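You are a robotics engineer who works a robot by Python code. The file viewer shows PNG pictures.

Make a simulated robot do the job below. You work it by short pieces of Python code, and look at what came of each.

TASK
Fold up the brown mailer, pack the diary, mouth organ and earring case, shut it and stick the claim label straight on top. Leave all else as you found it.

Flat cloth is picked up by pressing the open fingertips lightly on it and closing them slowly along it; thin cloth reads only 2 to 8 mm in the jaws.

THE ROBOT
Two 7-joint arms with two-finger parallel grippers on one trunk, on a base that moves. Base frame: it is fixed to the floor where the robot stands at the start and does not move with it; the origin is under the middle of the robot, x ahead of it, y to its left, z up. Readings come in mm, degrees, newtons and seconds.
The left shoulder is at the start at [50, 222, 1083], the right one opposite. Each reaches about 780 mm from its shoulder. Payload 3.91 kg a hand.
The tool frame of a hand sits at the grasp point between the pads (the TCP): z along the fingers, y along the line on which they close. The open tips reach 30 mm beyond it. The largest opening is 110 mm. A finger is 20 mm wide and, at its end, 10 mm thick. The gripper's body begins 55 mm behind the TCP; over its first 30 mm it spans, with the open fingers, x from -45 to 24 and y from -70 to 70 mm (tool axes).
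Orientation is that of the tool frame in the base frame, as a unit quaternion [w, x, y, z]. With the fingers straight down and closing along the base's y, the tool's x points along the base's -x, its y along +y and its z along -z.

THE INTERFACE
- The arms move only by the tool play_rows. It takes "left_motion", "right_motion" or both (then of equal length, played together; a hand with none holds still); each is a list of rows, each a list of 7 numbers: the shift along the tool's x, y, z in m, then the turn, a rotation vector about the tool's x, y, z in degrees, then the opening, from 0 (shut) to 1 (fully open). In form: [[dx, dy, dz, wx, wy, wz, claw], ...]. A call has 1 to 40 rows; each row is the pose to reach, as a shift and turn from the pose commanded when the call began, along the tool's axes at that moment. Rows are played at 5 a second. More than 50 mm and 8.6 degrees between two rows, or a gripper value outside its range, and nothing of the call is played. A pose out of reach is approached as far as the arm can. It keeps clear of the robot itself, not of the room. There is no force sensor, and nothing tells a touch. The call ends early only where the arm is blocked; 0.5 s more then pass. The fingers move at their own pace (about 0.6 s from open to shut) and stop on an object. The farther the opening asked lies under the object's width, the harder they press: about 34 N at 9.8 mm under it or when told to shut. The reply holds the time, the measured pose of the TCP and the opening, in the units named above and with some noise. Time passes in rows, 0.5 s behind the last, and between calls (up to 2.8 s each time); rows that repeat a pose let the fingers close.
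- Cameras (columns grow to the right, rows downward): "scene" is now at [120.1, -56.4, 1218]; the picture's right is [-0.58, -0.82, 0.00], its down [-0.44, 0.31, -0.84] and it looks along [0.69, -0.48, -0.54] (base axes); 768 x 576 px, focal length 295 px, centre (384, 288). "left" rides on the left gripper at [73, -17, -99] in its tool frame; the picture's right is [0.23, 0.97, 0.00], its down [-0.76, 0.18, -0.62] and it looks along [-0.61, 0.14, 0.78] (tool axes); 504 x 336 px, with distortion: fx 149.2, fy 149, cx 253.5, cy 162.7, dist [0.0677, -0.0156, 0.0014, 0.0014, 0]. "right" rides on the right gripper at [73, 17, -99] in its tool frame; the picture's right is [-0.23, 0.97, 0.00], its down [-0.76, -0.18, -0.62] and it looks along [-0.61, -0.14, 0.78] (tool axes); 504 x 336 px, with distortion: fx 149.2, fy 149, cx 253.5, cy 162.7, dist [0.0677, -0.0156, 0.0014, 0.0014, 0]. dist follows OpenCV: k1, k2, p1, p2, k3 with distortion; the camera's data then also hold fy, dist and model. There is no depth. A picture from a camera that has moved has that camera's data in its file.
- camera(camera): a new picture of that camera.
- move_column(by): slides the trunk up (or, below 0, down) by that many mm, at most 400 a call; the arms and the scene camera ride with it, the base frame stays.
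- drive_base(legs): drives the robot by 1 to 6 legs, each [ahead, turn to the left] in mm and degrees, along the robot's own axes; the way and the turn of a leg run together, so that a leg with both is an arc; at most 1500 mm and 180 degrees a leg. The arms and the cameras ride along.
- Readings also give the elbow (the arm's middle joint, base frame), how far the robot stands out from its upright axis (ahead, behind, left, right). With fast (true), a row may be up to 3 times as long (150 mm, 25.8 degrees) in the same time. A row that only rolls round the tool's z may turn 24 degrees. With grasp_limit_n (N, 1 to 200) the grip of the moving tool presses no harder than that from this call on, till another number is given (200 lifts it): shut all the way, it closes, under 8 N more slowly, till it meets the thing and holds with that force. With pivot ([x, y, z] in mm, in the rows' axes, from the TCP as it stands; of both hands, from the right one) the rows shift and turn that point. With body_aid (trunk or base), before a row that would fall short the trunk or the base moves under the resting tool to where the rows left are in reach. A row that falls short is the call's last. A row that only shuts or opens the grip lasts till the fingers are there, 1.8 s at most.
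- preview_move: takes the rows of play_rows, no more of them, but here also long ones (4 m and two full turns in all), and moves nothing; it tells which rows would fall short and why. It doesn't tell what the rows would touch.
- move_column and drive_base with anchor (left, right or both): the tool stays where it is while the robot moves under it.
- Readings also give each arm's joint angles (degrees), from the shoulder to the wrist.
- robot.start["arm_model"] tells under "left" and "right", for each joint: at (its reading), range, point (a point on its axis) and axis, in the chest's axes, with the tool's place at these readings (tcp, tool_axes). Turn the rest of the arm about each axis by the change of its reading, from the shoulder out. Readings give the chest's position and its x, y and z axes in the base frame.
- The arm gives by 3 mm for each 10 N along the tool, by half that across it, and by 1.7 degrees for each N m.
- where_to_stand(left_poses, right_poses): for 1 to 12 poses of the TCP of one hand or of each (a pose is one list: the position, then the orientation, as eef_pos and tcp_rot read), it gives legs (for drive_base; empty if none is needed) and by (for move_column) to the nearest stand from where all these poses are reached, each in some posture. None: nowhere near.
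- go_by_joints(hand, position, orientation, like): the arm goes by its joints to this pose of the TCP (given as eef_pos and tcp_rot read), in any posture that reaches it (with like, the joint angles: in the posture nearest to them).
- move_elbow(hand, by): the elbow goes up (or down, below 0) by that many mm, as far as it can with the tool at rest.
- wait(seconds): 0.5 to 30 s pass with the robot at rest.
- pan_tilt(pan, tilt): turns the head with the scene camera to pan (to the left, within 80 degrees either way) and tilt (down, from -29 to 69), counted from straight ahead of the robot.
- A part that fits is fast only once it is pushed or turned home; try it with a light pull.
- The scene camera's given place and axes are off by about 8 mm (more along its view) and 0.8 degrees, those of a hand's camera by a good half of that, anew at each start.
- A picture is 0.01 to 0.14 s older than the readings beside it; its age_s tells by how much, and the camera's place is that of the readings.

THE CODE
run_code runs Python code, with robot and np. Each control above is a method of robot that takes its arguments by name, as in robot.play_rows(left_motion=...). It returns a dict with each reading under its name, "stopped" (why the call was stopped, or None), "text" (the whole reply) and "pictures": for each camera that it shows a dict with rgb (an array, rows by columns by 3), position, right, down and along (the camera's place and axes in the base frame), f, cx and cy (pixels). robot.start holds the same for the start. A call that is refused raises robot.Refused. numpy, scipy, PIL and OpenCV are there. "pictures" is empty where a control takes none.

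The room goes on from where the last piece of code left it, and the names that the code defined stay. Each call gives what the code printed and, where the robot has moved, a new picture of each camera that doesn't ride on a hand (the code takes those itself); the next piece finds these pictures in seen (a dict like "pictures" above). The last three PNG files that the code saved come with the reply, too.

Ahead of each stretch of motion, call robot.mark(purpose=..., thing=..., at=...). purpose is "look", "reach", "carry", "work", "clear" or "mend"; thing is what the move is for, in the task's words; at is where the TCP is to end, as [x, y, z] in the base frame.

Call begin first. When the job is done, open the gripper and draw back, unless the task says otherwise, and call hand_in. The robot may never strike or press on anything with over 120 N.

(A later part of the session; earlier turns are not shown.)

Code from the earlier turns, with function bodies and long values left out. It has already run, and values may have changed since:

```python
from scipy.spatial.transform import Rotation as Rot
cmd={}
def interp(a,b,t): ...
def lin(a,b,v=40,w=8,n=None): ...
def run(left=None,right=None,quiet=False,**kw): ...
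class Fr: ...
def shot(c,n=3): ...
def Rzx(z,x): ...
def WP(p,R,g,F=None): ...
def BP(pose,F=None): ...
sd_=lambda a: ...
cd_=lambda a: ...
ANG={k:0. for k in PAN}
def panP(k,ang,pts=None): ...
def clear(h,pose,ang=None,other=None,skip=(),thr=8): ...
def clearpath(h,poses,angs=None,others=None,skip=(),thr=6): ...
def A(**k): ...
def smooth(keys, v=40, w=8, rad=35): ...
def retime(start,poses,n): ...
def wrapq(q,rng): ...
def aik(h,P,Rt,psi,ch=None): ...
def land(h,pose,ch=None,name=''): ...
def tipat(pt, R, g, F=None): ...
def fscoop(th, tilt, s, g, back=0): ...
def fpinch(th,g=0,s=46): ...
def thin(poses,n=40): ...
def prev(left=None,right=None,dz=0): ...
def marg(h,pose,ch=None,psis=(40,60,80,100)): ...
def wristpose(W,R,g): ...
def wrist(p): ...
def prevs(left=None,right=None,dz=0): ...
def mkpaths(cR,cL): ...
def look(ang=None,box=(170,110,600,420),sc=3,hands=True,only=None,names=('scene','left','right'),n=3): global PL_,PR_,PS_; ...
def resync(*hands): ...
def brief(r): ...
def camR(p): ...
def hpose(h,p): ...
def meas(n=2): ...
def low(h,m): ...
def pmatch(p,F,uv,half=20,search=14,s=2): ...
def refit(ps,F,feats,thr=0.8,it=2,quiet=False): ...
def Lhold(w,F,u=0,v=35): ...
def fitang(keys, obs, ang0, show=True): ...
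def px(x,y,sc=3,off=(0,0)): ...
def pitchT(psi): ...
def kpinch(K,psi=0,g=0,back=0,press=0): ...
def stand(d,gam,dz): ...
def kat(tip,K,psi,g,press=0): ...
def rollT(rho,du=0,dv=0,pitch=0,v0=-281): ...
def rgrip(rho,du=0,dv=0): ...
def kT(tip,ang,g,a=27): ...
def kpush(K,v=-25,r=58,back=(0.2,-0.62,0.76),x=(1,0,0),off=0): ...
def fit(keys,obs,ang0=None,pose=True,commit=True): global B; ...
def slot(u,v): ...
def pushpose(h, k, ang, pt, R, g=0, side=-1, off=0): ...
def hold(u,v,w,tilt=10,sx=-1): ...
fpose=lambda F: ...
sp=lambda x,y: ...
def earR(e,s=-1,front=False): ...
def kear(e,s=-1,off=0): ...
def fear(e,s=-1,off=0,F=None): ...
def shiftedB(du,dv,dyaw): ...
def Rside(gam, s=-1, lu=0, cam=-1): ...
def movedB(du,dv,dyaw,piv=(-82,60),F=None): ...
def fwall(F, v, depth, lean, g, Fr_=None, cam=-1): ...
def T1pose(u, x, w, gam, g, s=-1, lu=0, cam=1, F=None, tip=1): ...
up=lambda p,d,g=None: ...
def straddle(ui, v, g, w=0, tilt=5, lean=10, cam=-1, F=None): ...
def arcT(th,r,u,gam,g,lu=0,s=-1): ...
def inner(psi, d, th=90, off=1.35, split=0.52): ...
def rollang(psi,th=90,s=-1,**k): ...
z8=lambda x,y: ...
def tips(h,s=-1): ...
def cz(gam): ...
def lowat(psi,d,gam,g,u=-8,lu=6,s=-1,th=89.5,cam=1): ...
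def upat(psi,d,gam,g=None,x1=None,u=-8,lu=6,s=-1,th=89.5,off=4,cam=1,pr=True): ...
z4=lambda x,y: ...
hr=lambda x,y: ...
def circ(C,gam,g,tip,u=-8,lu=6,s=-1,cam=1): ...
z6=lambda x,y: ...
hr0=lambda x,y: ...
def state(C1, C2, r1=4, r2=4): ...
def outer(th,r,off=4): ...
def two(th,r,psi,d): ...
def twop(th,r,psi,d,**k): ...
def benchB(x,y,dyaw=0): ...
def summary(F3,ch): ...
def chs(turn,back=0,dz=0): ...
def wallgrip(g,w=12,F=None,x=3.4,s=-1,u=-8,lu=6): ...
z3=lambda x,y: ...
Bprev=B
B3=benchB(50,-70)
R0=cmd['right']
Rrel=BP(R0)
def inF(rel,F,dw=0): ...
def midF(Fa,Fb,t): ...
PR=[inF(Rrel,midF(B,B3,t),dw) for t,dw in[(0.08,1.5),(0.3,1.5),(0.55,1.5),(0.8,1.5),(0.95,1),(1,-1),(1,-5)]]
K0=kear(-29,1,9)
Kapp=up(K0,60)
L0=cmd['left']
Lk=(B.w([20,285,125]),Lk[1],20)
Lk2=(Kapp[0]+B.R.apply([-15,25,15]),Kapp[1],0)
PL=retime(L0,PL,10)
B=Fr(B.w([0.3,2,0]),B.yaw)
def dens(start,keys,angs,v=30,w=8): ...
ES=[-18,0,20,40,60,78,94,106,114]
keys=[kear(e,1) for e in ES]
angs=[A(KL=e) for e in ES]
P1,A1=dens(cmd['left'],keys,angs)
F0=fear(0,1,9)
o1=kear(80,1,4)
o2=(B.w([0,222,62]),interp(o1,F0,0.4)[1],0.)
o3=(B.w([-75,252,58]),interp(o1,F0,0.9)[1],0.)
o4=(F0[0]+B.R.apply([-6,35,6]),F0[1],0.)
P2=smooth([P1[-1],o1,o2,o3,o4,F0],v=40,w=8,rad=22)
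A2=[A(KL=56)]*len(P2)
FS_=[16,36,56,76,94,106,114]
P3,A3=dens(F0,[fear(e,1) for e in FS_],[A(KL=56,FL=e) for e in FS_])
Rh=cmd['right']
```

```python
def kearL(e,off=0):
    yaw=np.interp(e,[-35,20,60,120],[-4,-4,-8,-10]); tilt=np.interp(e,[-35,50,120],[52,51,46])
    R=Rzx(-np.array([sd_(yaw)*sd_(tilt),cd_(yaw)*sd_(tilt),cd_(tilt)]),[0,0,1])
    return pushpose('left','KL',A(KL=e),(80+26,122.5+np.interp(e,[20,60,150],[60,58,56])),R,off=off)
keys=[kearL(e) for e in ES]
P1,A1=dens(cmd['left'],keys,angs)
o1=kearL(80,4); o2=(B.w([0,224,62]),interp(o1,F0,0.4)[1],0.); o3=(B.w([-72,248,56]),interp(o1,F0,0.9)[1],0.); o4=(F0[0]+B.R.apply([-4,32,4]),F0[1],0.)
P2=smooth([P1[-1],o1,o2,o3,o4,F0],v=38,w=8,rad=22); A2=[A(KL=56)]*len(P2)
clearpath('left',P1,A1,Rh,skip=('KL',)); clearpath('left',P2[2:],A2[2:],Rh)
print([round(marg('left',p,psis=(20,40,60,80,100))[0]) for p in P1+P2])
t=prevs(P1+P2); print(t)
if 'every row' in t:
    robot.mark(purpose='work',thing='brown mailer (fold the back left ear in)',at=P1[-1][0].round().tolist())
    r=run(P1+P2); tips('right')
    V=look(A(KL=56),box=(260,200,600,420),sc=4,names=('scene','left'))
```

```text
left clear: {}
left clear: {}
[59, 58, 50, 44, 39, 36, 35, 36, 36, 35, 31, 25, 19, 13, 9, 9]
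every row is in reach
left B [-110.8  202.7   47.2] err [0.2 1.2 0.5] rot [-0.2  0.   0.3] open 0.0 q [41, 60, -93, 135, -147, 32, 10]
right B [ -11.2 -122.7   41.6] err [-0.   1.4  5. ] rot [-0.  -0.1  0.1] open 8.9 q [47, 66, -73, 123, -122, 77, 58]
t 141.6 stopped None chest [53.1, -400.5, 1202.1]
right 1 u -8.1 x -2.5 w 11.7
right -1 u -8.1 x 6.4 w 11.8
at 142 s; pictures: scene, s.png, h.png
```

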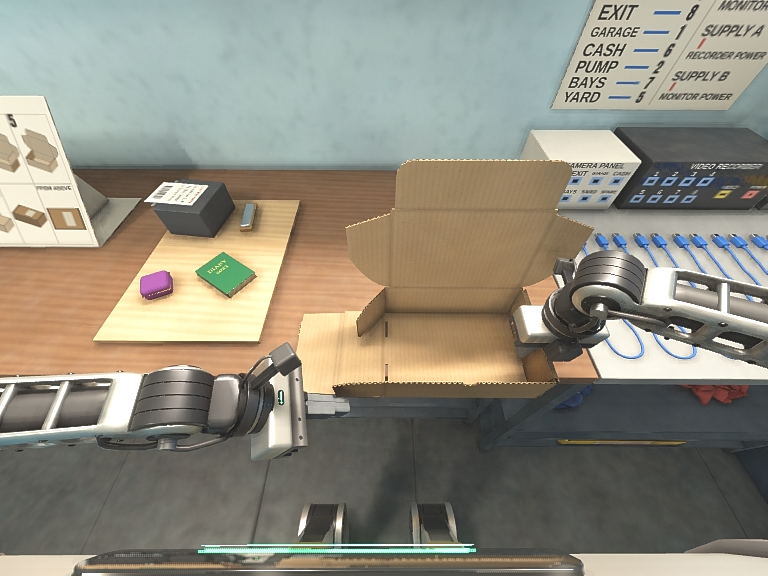

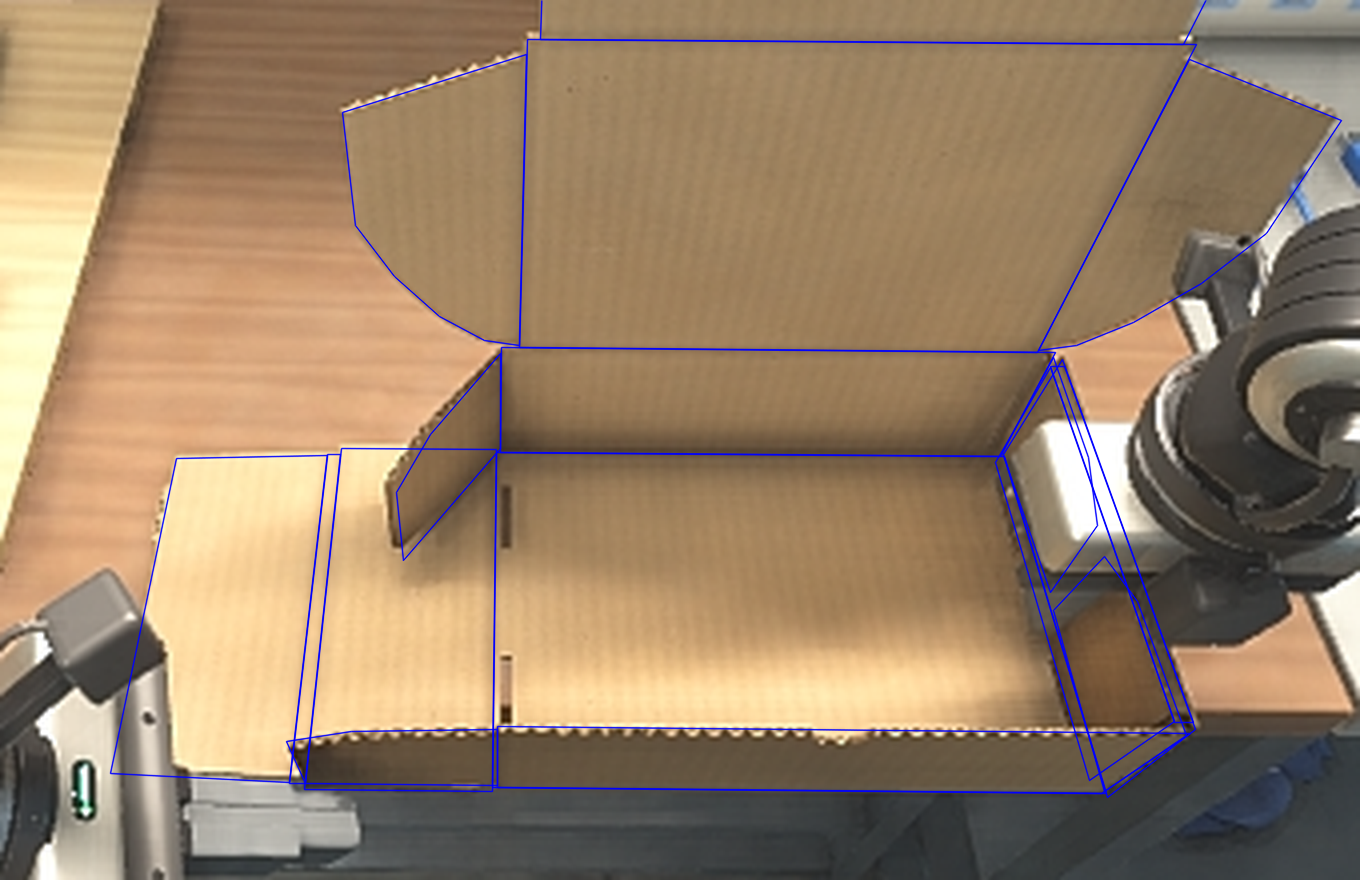

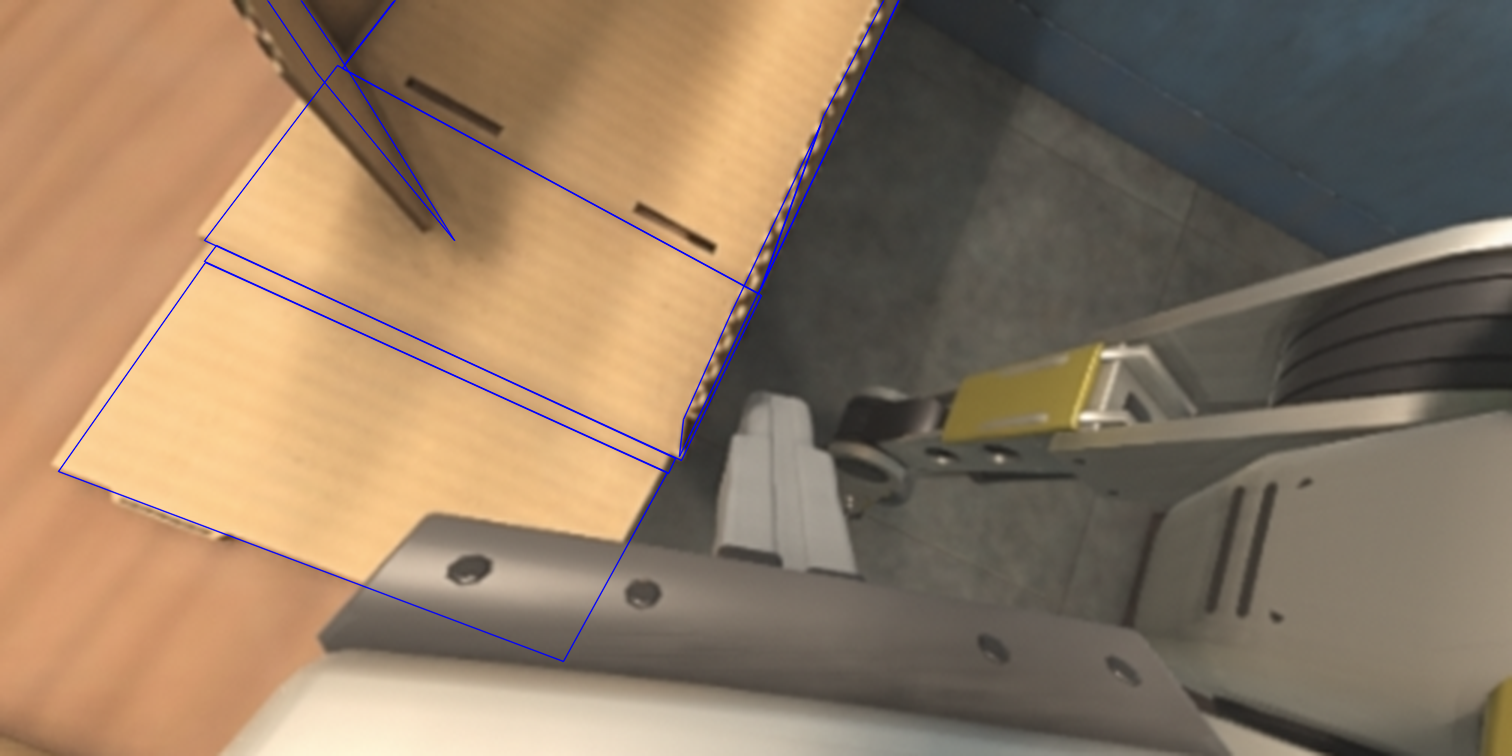

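```python
S_items=shot('scene',8)
ANG.update(KL=50)
FS_=[16,36,56,76,94,106,115]
P3,A3=dens(cmd['left'],[fear(e,1) for e in FS_],[A(FL=e) for e in FS_])
RG=Rzx([0,-sd_(46),-cd_(46)],[0,0,1])
def gath(v,g,w=32,u=-0.5): return WP(np.array([u,v,w])-RG.apply([0,0,30.]),RG,g)
P4=[fear(95,1,2),fear(66,1,3),gath(184,6,u=-20),gath(194,40,u=-4),gath(190,74)]
def rpress(gam,g=110,dw=-8,v=16,u=4.5,lu=15): return circ([124.5+v,6.5+dw],gam,g,1,u=u,lu=lu)
R0=cmd['right']
k1=wallgrip(36,16); k2=wallgrip(50,84); k3=interp(k2,rpress(38,dw=14),0.55); k3=(B.w([-8,-30,120]),k3[1],110.)
PRm=[k1]+smooth([k1,k2,k3,rpress(38,dw=14)],v=42,w=8,rad=22)+[rpress(38,dw=0),rpress(38,dw=-7)]
PL=P3+P4; PR=[R0]*(len(P3)+2)+PRm
Aa=A3+[A(FL=95),A(FL=66)]+[A(FL=50)]*30
clearpath('left',PL,Aa,PR,skip=()); clearpath('right',PRm,A(FL=50),P4[-1])
print([round(marg('right',p,psis=(20,40,60,80,100))[0]) for p in PRm],len(PR))
print(prevs(PL,PR))
for gam in(38,30,22,14):
    p=BP(rpress(gam,dw=0)); print(gam,(p[0]+p[1].apply([0,-55,30])).round(1),{k:round(float(v),1) for k,v in clear('right',rpress(gam,dw=0),A(FL=108,KL=108),gath(106,46)).items()})
```

```text
left clear: {('tip-', 'FL'): (0.3, 2), ('fin-', 'FL'): (2.9, 0), ('tip+', 'FL'): (0.4, 6)}
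right clear: {('cam', 'DR'): (3.7, 0), ('tip+', 'SR'): (3.7, 3), ('tip+', 'PR'): (1.9, 3), ('tip+', 'IR'): (1.9, 3), ('tip+', 'bench'): (-6.9, 9), ('tip+', 'base'): (-5.4, 9)}
[20, 17, 14, 13, 12, 12, 14, 17, 19, 20] 19
every row is in reach
38 [  4.5 109.7  73.4] {('tip+', 'bench'): 0.1, ('tip+', 'base'): -1.1}
30 [  4.5 118.1  59.7] {('tip+', 'bench'): 0.1, ('tip+', 'base'): -1.5, ('tip-', 'o_tip+'): 17.8, ('tip-', 'o_tip-'): 9.9, ('tip-', 'o_fin+'): 16.9, ('tip-', 'o_fin-'): 8.6}
22 [  4.5 124.5  44.9] {('tip+', 'bench'): 0.3, ('tip+', 'base'): -1.0, ('tip-', 'o_tip+'): 13.8, ('fin-', 'o_tip+'): 14.5, ('tip-', 'o_tip-'): 8.5, ('fin-', 'o_tip-'): 20.0, ('tip-', 'o_fin+'): 12.3, ('fin-', 'o_fin+'): 11.7, ('tip-', 'o_fin-'): 8.5, ('fin-', 'o_fin-'): 15.9}
14 [  4.5 128.8  29.5] {('tip+', 'bench'): 0.6, ('tip+', 'base'): -0.6, ('tip-', 'o_tip+'): 11.9, ('fin-', 'o_tip+'): 10.7, ('tip-', 'o_tip-'): 9.8, ('fin-', 'o_tip-'): 15.1, ('tip-', 'o_fin+'): 11.9, ('fin-', 'o_fin+'): 6.7, ('tip-', 'o_fin-'): 10.4, ('fin-', 'o_fin-'): 15.1}
at 142 s; pictures: scene
```

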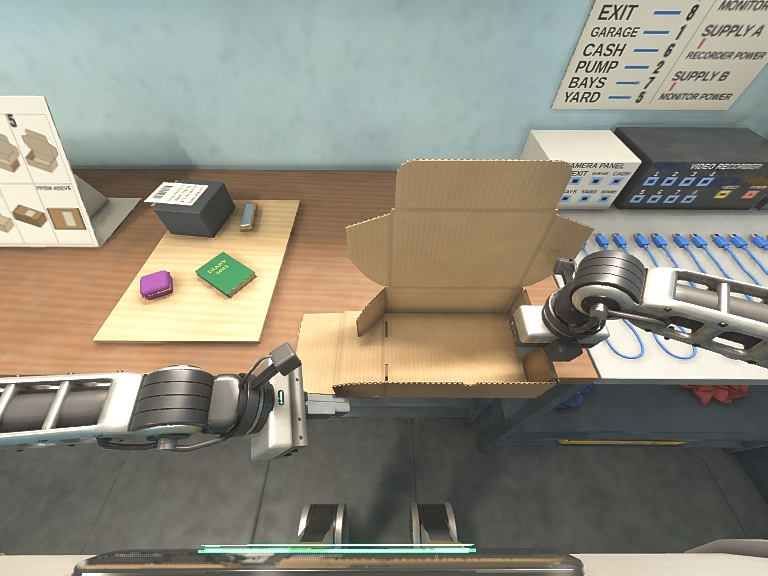

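```python
k2=wallgrip(50,94); k3=(B.w([-8,-30,122]),k3[1],110.)
PRm=[k1]+smooth([k1,k2,k3,rpress(38,dw=14)],v=42,w=8,rad=16)+[rpress(38,dw=0),rpress(38,dw=-7.5)]
PR=[R0]*(len(P3)+2)+PRm
clearpath('right',PRm,A(FL=50),P4[-1])
robot.mark(purpose='work',thing='brown mailer (fold the front left ear in, then hold the base)',at=P3[-1][0].round().tolist())
r=run(PL,PR); tips('right'); ANG.update(FL=52)
V=look(ANG,box=(260,200,600,420),sc=4)
```

```text
right clear: {('cam', 'DR'): (3.7, 0), ('tip+', 'bench'): (-7.4, 9), ('tip+', 'base'): (-5.7, 9)}
left B [ -0.5 211.4  53.3] err [-0.  -0.2  0.5] rot [ 0.1 -0.1 -0.3] open 74.5 q [65, 52, -99, 111, -80, 32, -50]
right B [-4.5 49.3 62.2] err [-1.2  0.8  7.4] rot [-0.2 -0.3 -0.2] open 108.4 q [36, 55, -68, 125, -128, 47, 72]
t 146.2 stopped None chest [53.6, -401.7, 1201.9]
right 1 u 3.5 x 148.7 w 6.1
right -1 u 3.4 x 234.4 w 72.5
at 146 s; pictures: scene, s.png, h.png
```

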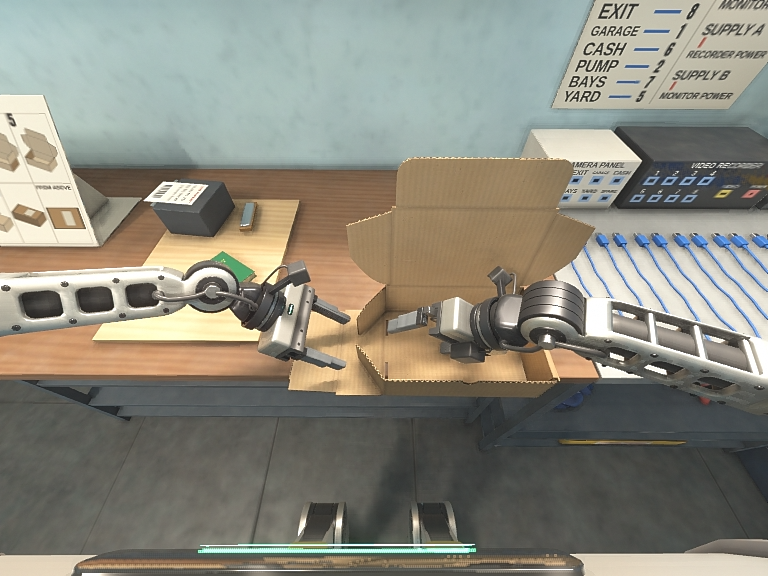

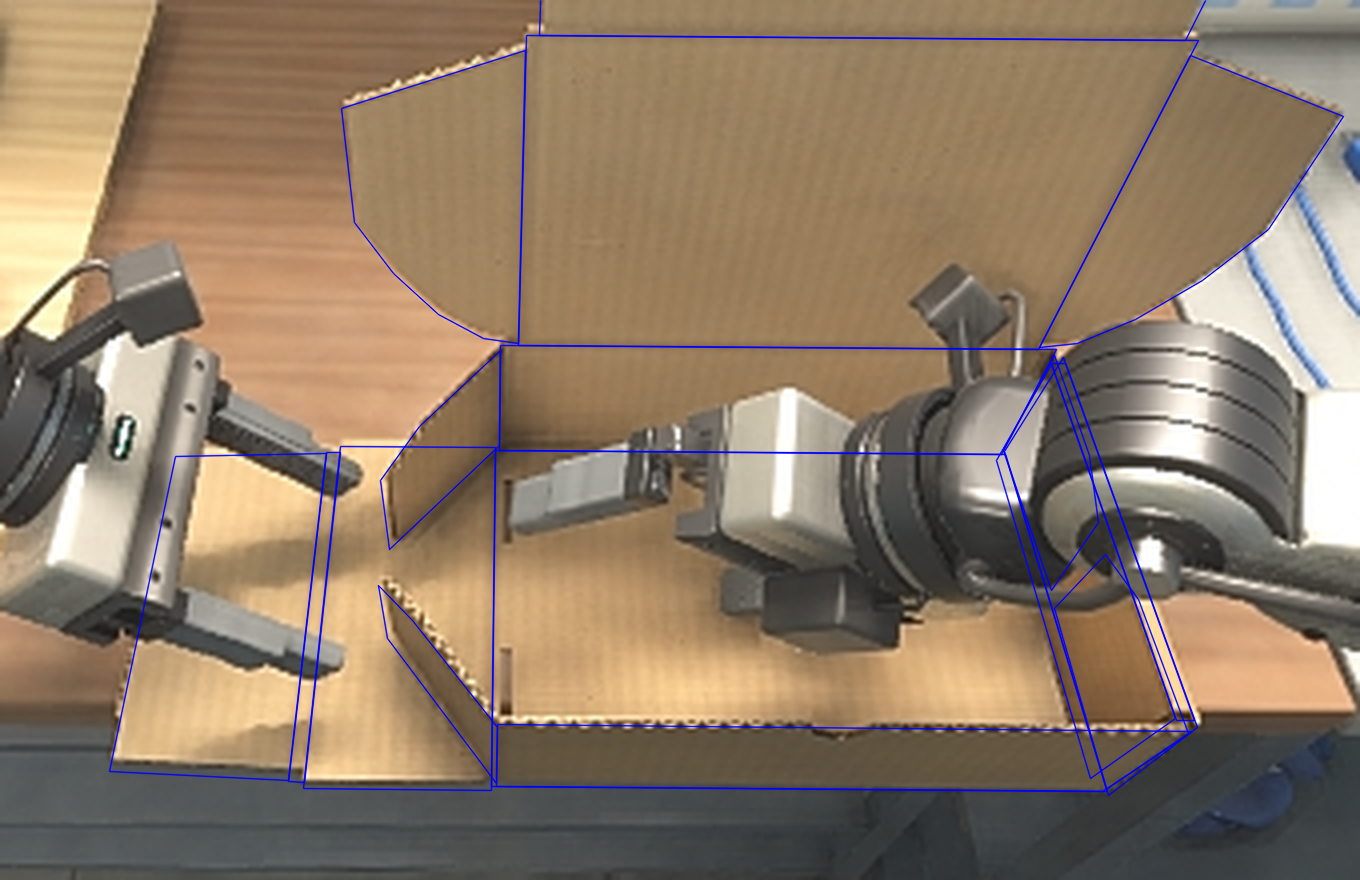

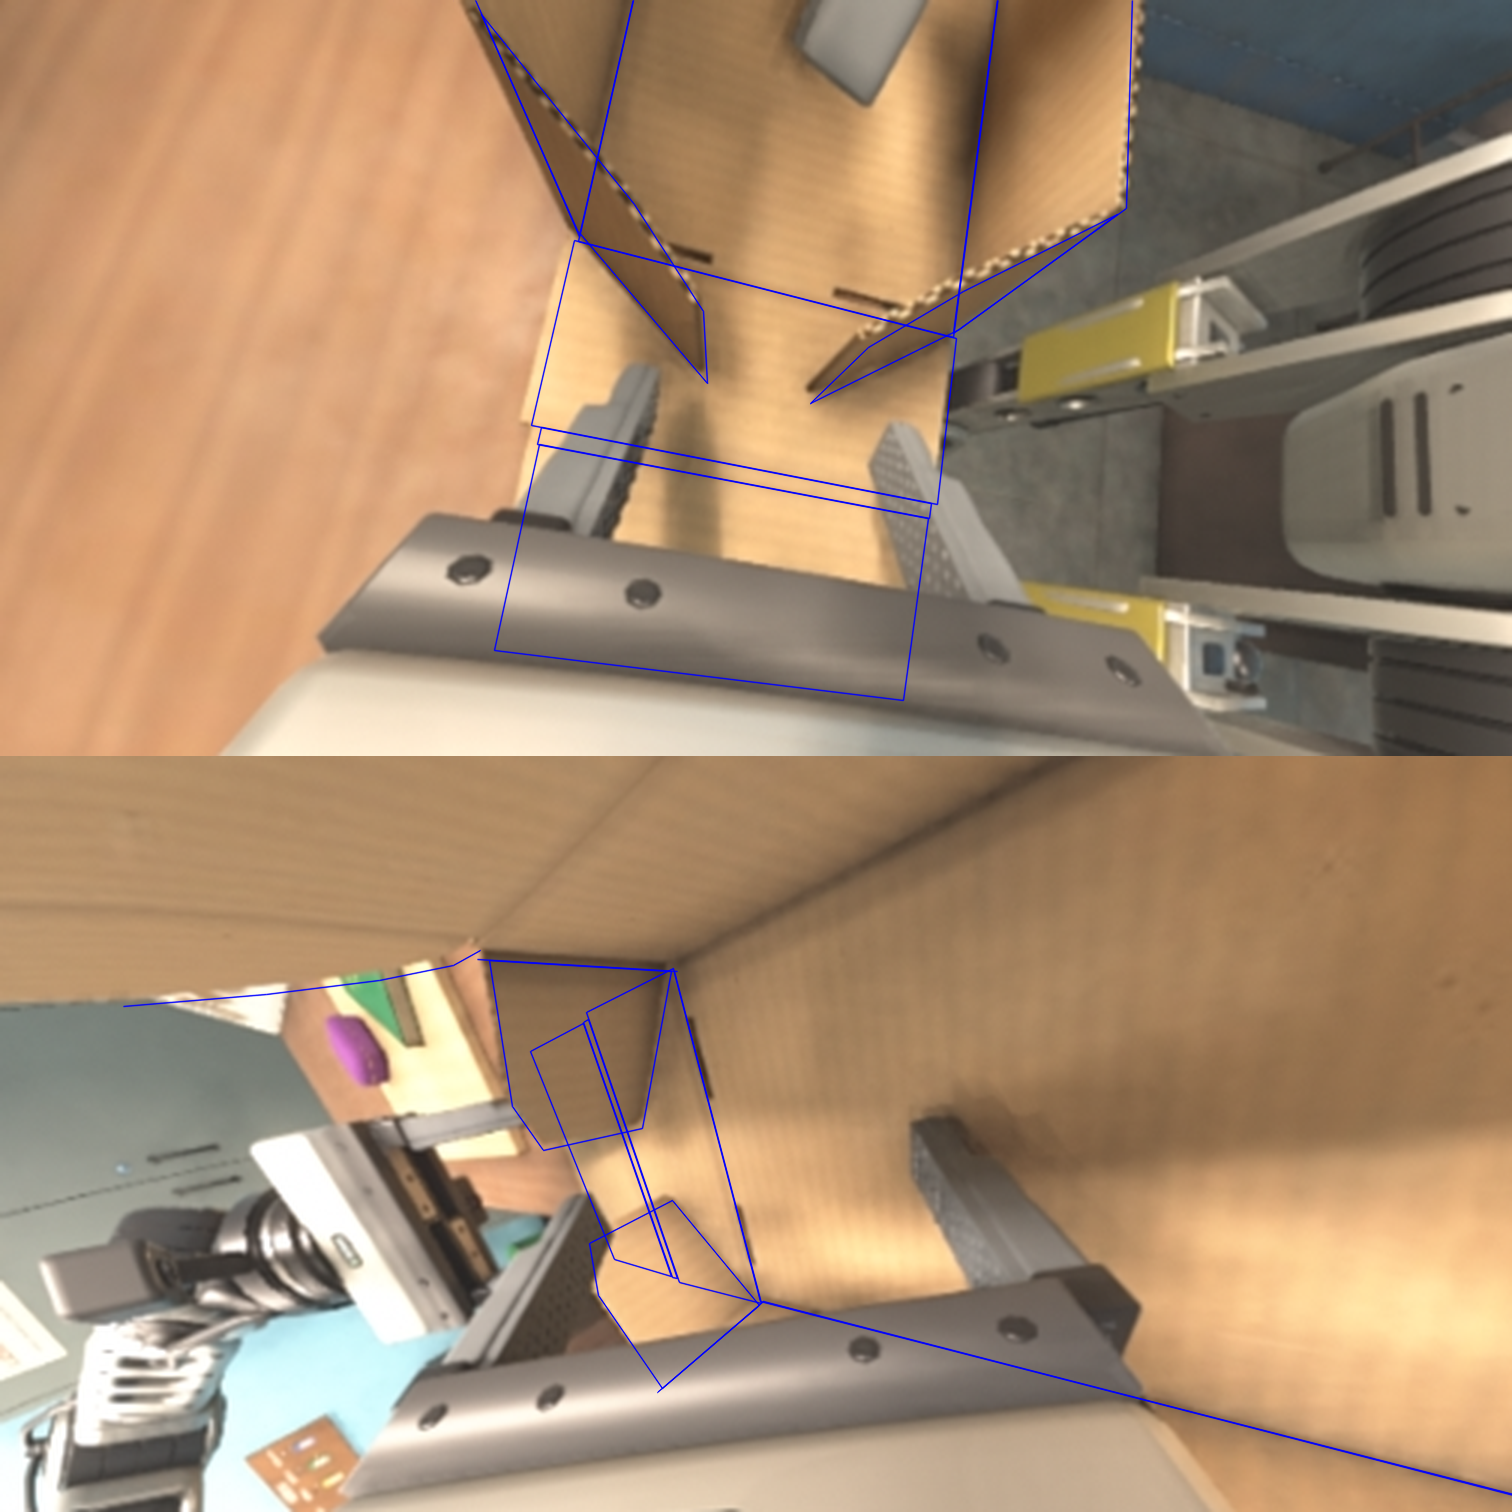

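```python
S=V['scene']; Lc=V['left']; Rr=V['right']; z4=lambda x,y:px(x,y,4,(260,200)); hl=lambda x,y:px(x,y,3)
obs=[(S,z4(508,511),'base',(43,119)),(S,z4(506,681),'base',(-43,119)),(S,z4(113,764),'IL',(-77.5,280.5)),(S,z4(307,781),'SL',(-83.5,200.5)),(S,z4(1108,790),'F',(-82,-122.5)),(S,z4(700,723),'F',(-157.5,-122.5),(-157.5,122.5)),
 (S,z4(343,103),'DL',(283,180.5)),(S,z4(1343,113),'DR',(283,-180.5)),(S,z4(390,543),'KL',(83.5,200)),(S,z4(386,581),'FL',(-139,200)),
 (Lc,hl(810,388),'FL',(-85.5,200)),(Lc,hl(860,336),'FL',(-139,200)),(Lc,hl(700,372),'KL',(83.5,200)),(Lc,hl(697,302),'KL',(137,200)),(Lc,hl(522,422),'SL',(81.5,200.5)),(Lc,hl(1124,203),'F',(-157.5,122.5))]
fit(['K','F','KL','FL'],obs)
for e in(90,108):
    print(e,panP('FL',A(FL=e),[(-85.5,200),(-139,200)]).round(1).tolist(),panP('KL',A(KL=e),[(83.5,200),(137,200)]).round(1).tolist())
tips('right'); print(BP(cmd['right'])[0], BP(rpress(38,dw=-7.5))[0], BP(cmd['left'])[0])
```

```text
move [ 2.3 -1.2 -0.1] {'K': 85.9, 'F': 86.8, 'KL': 50.2, 'FL': 53.6} res [ 0.1 -0.4  2.5 -0.8 -0.1  0.  -0.   0.2 -1.3  1.8  0.3 -0.1 -0.9 -0.3 -0.4  0.4 -0.9 -1.3  0.4  1.8  2.7 -0.6 -0.5  2.3 -0.6  0.4  0.5 -0.5 -0.6  0.2  0.1]
90 [[-4.8, 122.5, 6.5], [-7.8, 122.5, 59.9]] [[2.9, 122.5, 7.6], [6.7, 122.5, 61.0]]
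108 [[-8.6, 98.6, 6.3], [-11.6, 98.6, 59.7]] [[6.7, 98.6, 7.3], [10.5, 98.6, 60.7]]
right 1 u 1.2 x 149.9 w 6.1
right -1 u 0.9 x 235.6 w 72.5
[-5.67 49.66 54.83] [-3.26 48.52 54.83] [ -3.26 212.73  52.84]
at 146 s; pictures: none, as the robot has not moved
```

```python
def yawabout(p,pt,d):
    Rz=Rot.from_rotvec([0,0,np.radians(d)]); c=B.w(pt); return (c+Rz.apply(p[0]-c),Rz*p[1],p[2])
def rp(gam,g=110,dw=-7.5,yaw=-1.3): return yawabout(rpress(gam,g,dw,v=17.2,u=2.1),[2.1,17.2,0],yaw)
for v in(122,118,114,110): print(v,{k:round(float(d),1) for k,d in clear('left',gath(v,48),A(FL=107,KL=107),thr=12).items()})
PL=[gath(170,72),gath(150,64),gath(133,55),gath(122,48),gath(115,48)]
PR=[rp(38)]*4+[rp(35),rp(28),rp(21),rp(14,dw=-8.5)]
PL+=[PL[-1]]*3+[gath(124,48),gath(142,48)]
clearpath('right',PR[4:],A(FL=107,KL=107),gath(115,48),skip=('base',),thr=10)
t=prevs(PL,PR); print(t)
```

```text
122 {('tip+', 'FL'): 6.3, ('tip-', 'KL'): 6.2}
118 {('tip+', 'FL'): 2.5, ('tip-', 'KL'): 2.7}
114 {('tip+', 'FL'): -1.0, ('tip-', 'KL'): -0.4}
110 {('tip+', 'FL'): -3.1, ('fin+', 'FL'): 10.7, ('tip-', 'KL'): -2.6, ('fin-', 'KL'): 10.6}
right clear: {('tip+', 'bench'): (-7.9, 3), ('fin+', 'bench'): (9.5, 0), ('tip-', 'KL'): (8.3, 0), ('tip-', 'o_tip+'): (13.0, 2), ('tip-', 'o_tip-'): (9.4, 1), ('tip-', 'o_fin+'): (13.0, 2), ('tip-', 'o_fin-'): (9.5, 1), ('fin-', 'o_tip+'): (8.8, 3), ('fin-', 'o_fin+'): (7.6, 3), ('fin-', 'o_tip-'): (15.6, 3), ('fin-', 'o_fin-'): (15.6, 3)}
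every row is in reach
at 146 s; pictures: scene
```

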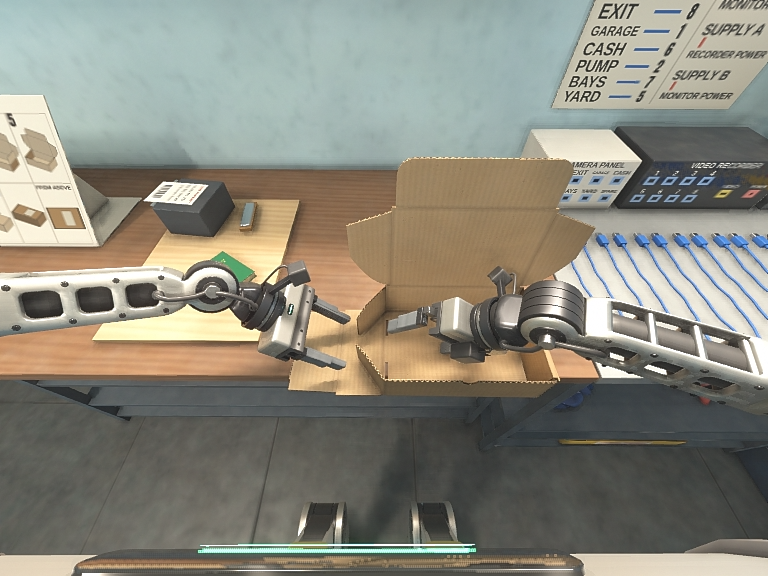

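```python
PL=[gath(170,72),gath(150,64),gath(133,55),gath(120,48),gath(112,48)]
PL+=[PL[-1]]*3+[gath(122,48),gath(142,48)]
PR=[rp(38)]*5+[rp(30),rp(22),rp(14,dw=-8.5)]
robot.mark(purpose='work',thing='brown mailer (hold both left ears in)',at=gath(112,48)[0].round().tolist())
r=run(PL,PR); tips('right'); ANG.update(FL=91,KL=88)
V=look(ANG,box=(280,230,520,420),sc=5)
```

```text
left B [ -1.3 164.2  53.2] err [-0.8  0.6  0.4] rot [ 0.  -0.3 -0.3] open 48.0 q [65, 44, -100, 109, -89, 31, -38]
right B [-5.  73.2 45.6] err [-0.6  3.4  9.8] rot [-0.8 -0.1 -0.2] open 108.7 q [44, 37, -75, 122, -141, 81, 82]
t 148.6 stopped None chest [53.4, -400.6, 1203.0]
right 1 u 1.6 x 151.2 w 5.0
right -1 u 4.3 x 257.0 w 29.8
at 149 s; pictures: scene, s.png, h.png
```

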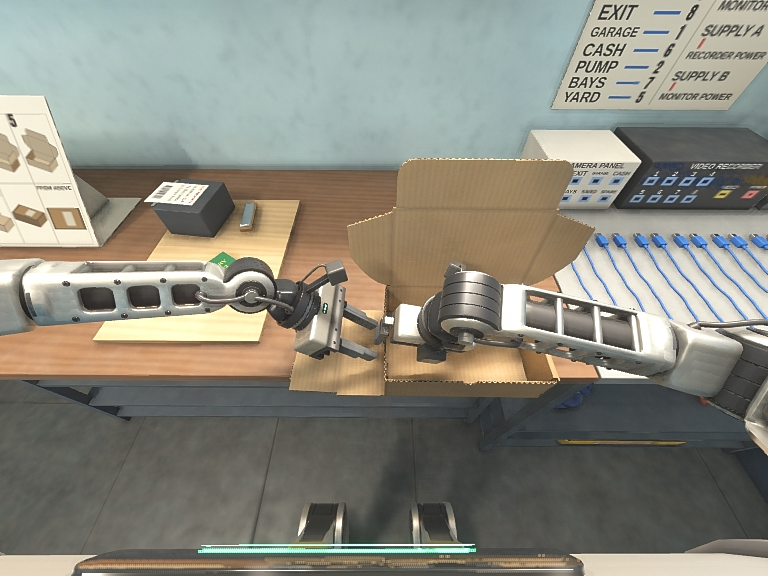

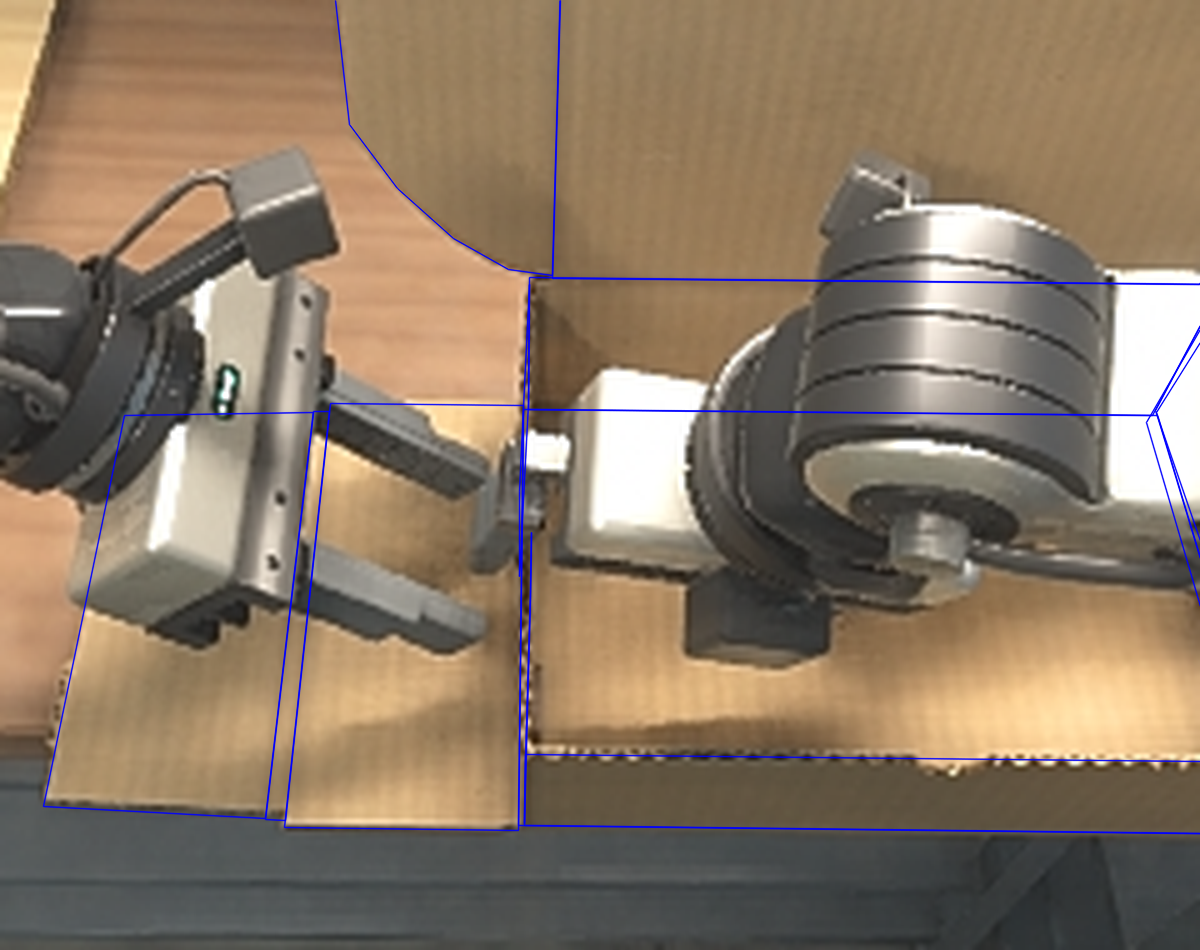

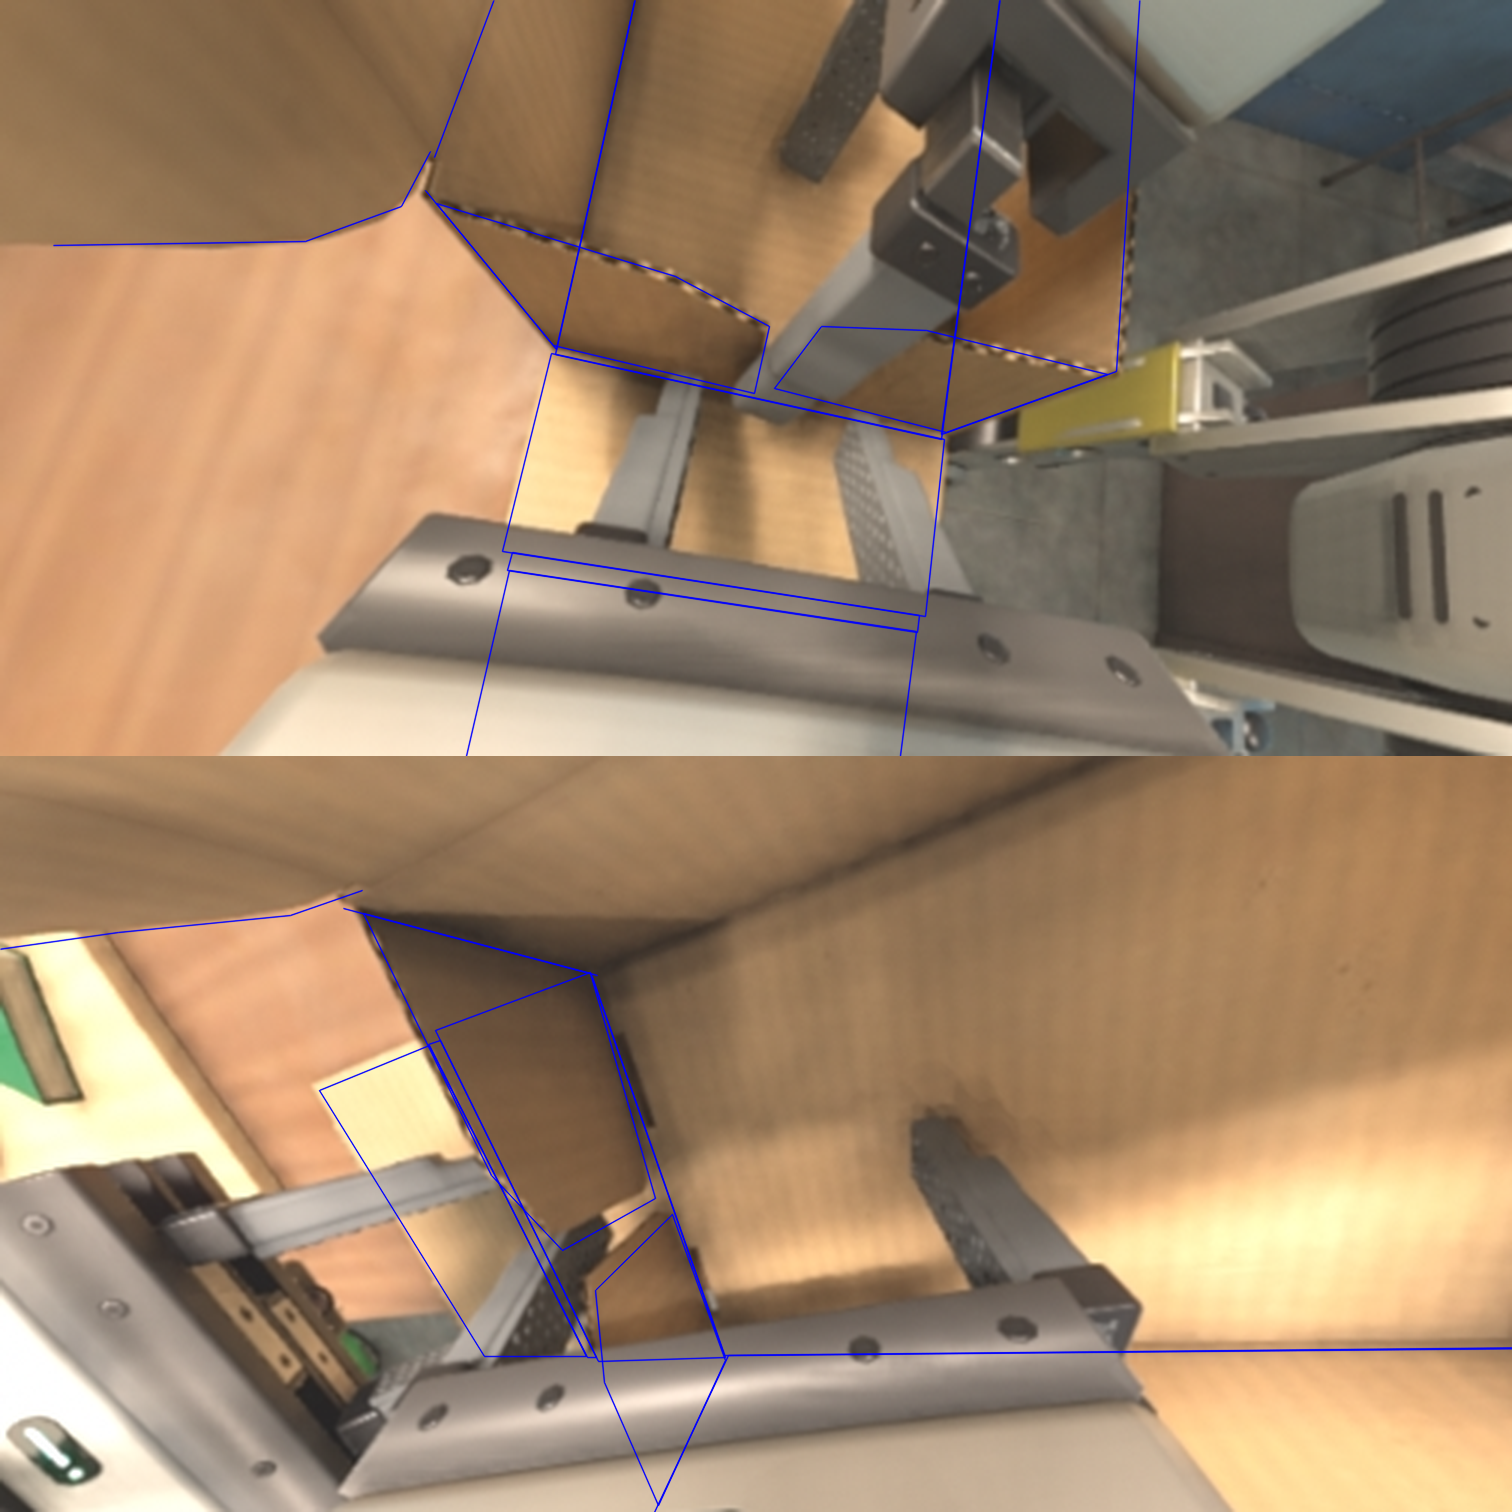

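```python
def lc(C,gam,g,u,lu): return circ(C,gam,g,2,u=u,lu=lu,s=1)
def lw(th,psi,d,gam,g,u,lu): return lc(inner(psi,d,th,1.35+4),gam,g,u,lu)
L0=cmd['left']
S0=lc([-176,-13],52,0,-73,12)
k1=gath(205,20,w=44,u=-12); k1=(k1[0],interp(L0,S0,0.18)[1],20.)
k2=(B.w([-72,315,62]),interp(L0,S0,0.8)[1],0.); k3=lc([-184,4],52,0,-74,12)
PA=smooth([L0,k1,k2,k3,S0],v=40,w=8.2,rad=25)
PB=[lc([-160,-13],52,0,-73,12),lc([-144,-11],52,0,-73,12),lc([-142,6],52,0,-73,12)]
SQ=[(10,0,59,52,0,-73,12),(18,3,59,53,0,-72,10),(26,9,58,54,0,-62,8),(33,15,56,55,10,-46,6),(40,21,54,56,22,-30,4),(46,26,52,57,34,-16,3)]
PB+=[lw(*a) for a in SQ]
AB=[ANG]*3+[rollang(a[1],a[0],1) for a in SQ]
Rh=cmd['right']
print(len(PA)); clearpath('left',PA,ANG,Rh); clearpath('left',PB,AB,Rh); clearpath('right',[Rh]*len(AB),AB,None,skip=('base','FL','KL'),thr=12)
print([round(marg('left',p,psis=(20,40,60,80,100))[0]) for p in PA+PB])
print(prevs(PA+PB))
```

```text
12
left clear: {}
left clear: {('tip+', 'IL'): (-6.1, 3), ('tip-', 'IL'): (-5.9, 2), ('fin+', 'IL'): (1.4, 5), ('fin-', 'IL'): (3.8, 3)}
right clear: {('tip+', 'bench'): (-7.9, 0), ('tip-', 'SL'): (2.8, 8)}
[32, 30, 28, 27, 25, 24, 23, 22, 21, 22, 25, 29, 28, 27, 23, 21, 19, 18, 20, 23, 26]
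every row is in reach
at 149 s; pictures: scene
```

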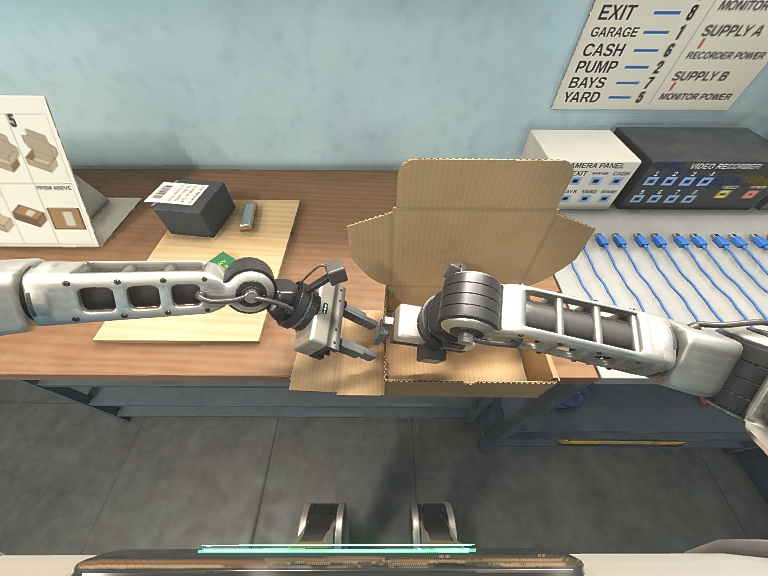

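```python
robot.mark(purpose='work',thing='brown mailer (raise the left side wall)',at=PB[-1][0].round().tolist())
r=run(PA+PB); tips('right'); tips('left',1); ANG.update(AB[-1])
V=look(ANG,box=(280,230,520,420),sc=5)
```

```text
left B [-17.7 234.7 103.2] err [-0.2  0.   1.3] rot [-0.   0.1 -0.2] open 34.3 q [80, 61, -117, 118, -43, 21, 6]
right B [-5.  73.2 45.6] err [-0.6  3.4  9.8] rot [-0.9 -0.2  0. ] open 108.9 q [44, 37, -75, 122, -141, 80, 82]
t 153.2 stopped None chest [54.2, -399.7, 1204.8]
right 1 u 1.8 x 151.0 w 5.1
right -1 u 4.1 x 257.1 w 29.7
left 1 u -16.3 x -75.7 w 101.3
left -1 u -16.3 x -94.4 w 72.5
at 153 s; pictures: scene, s.png, h.png
```

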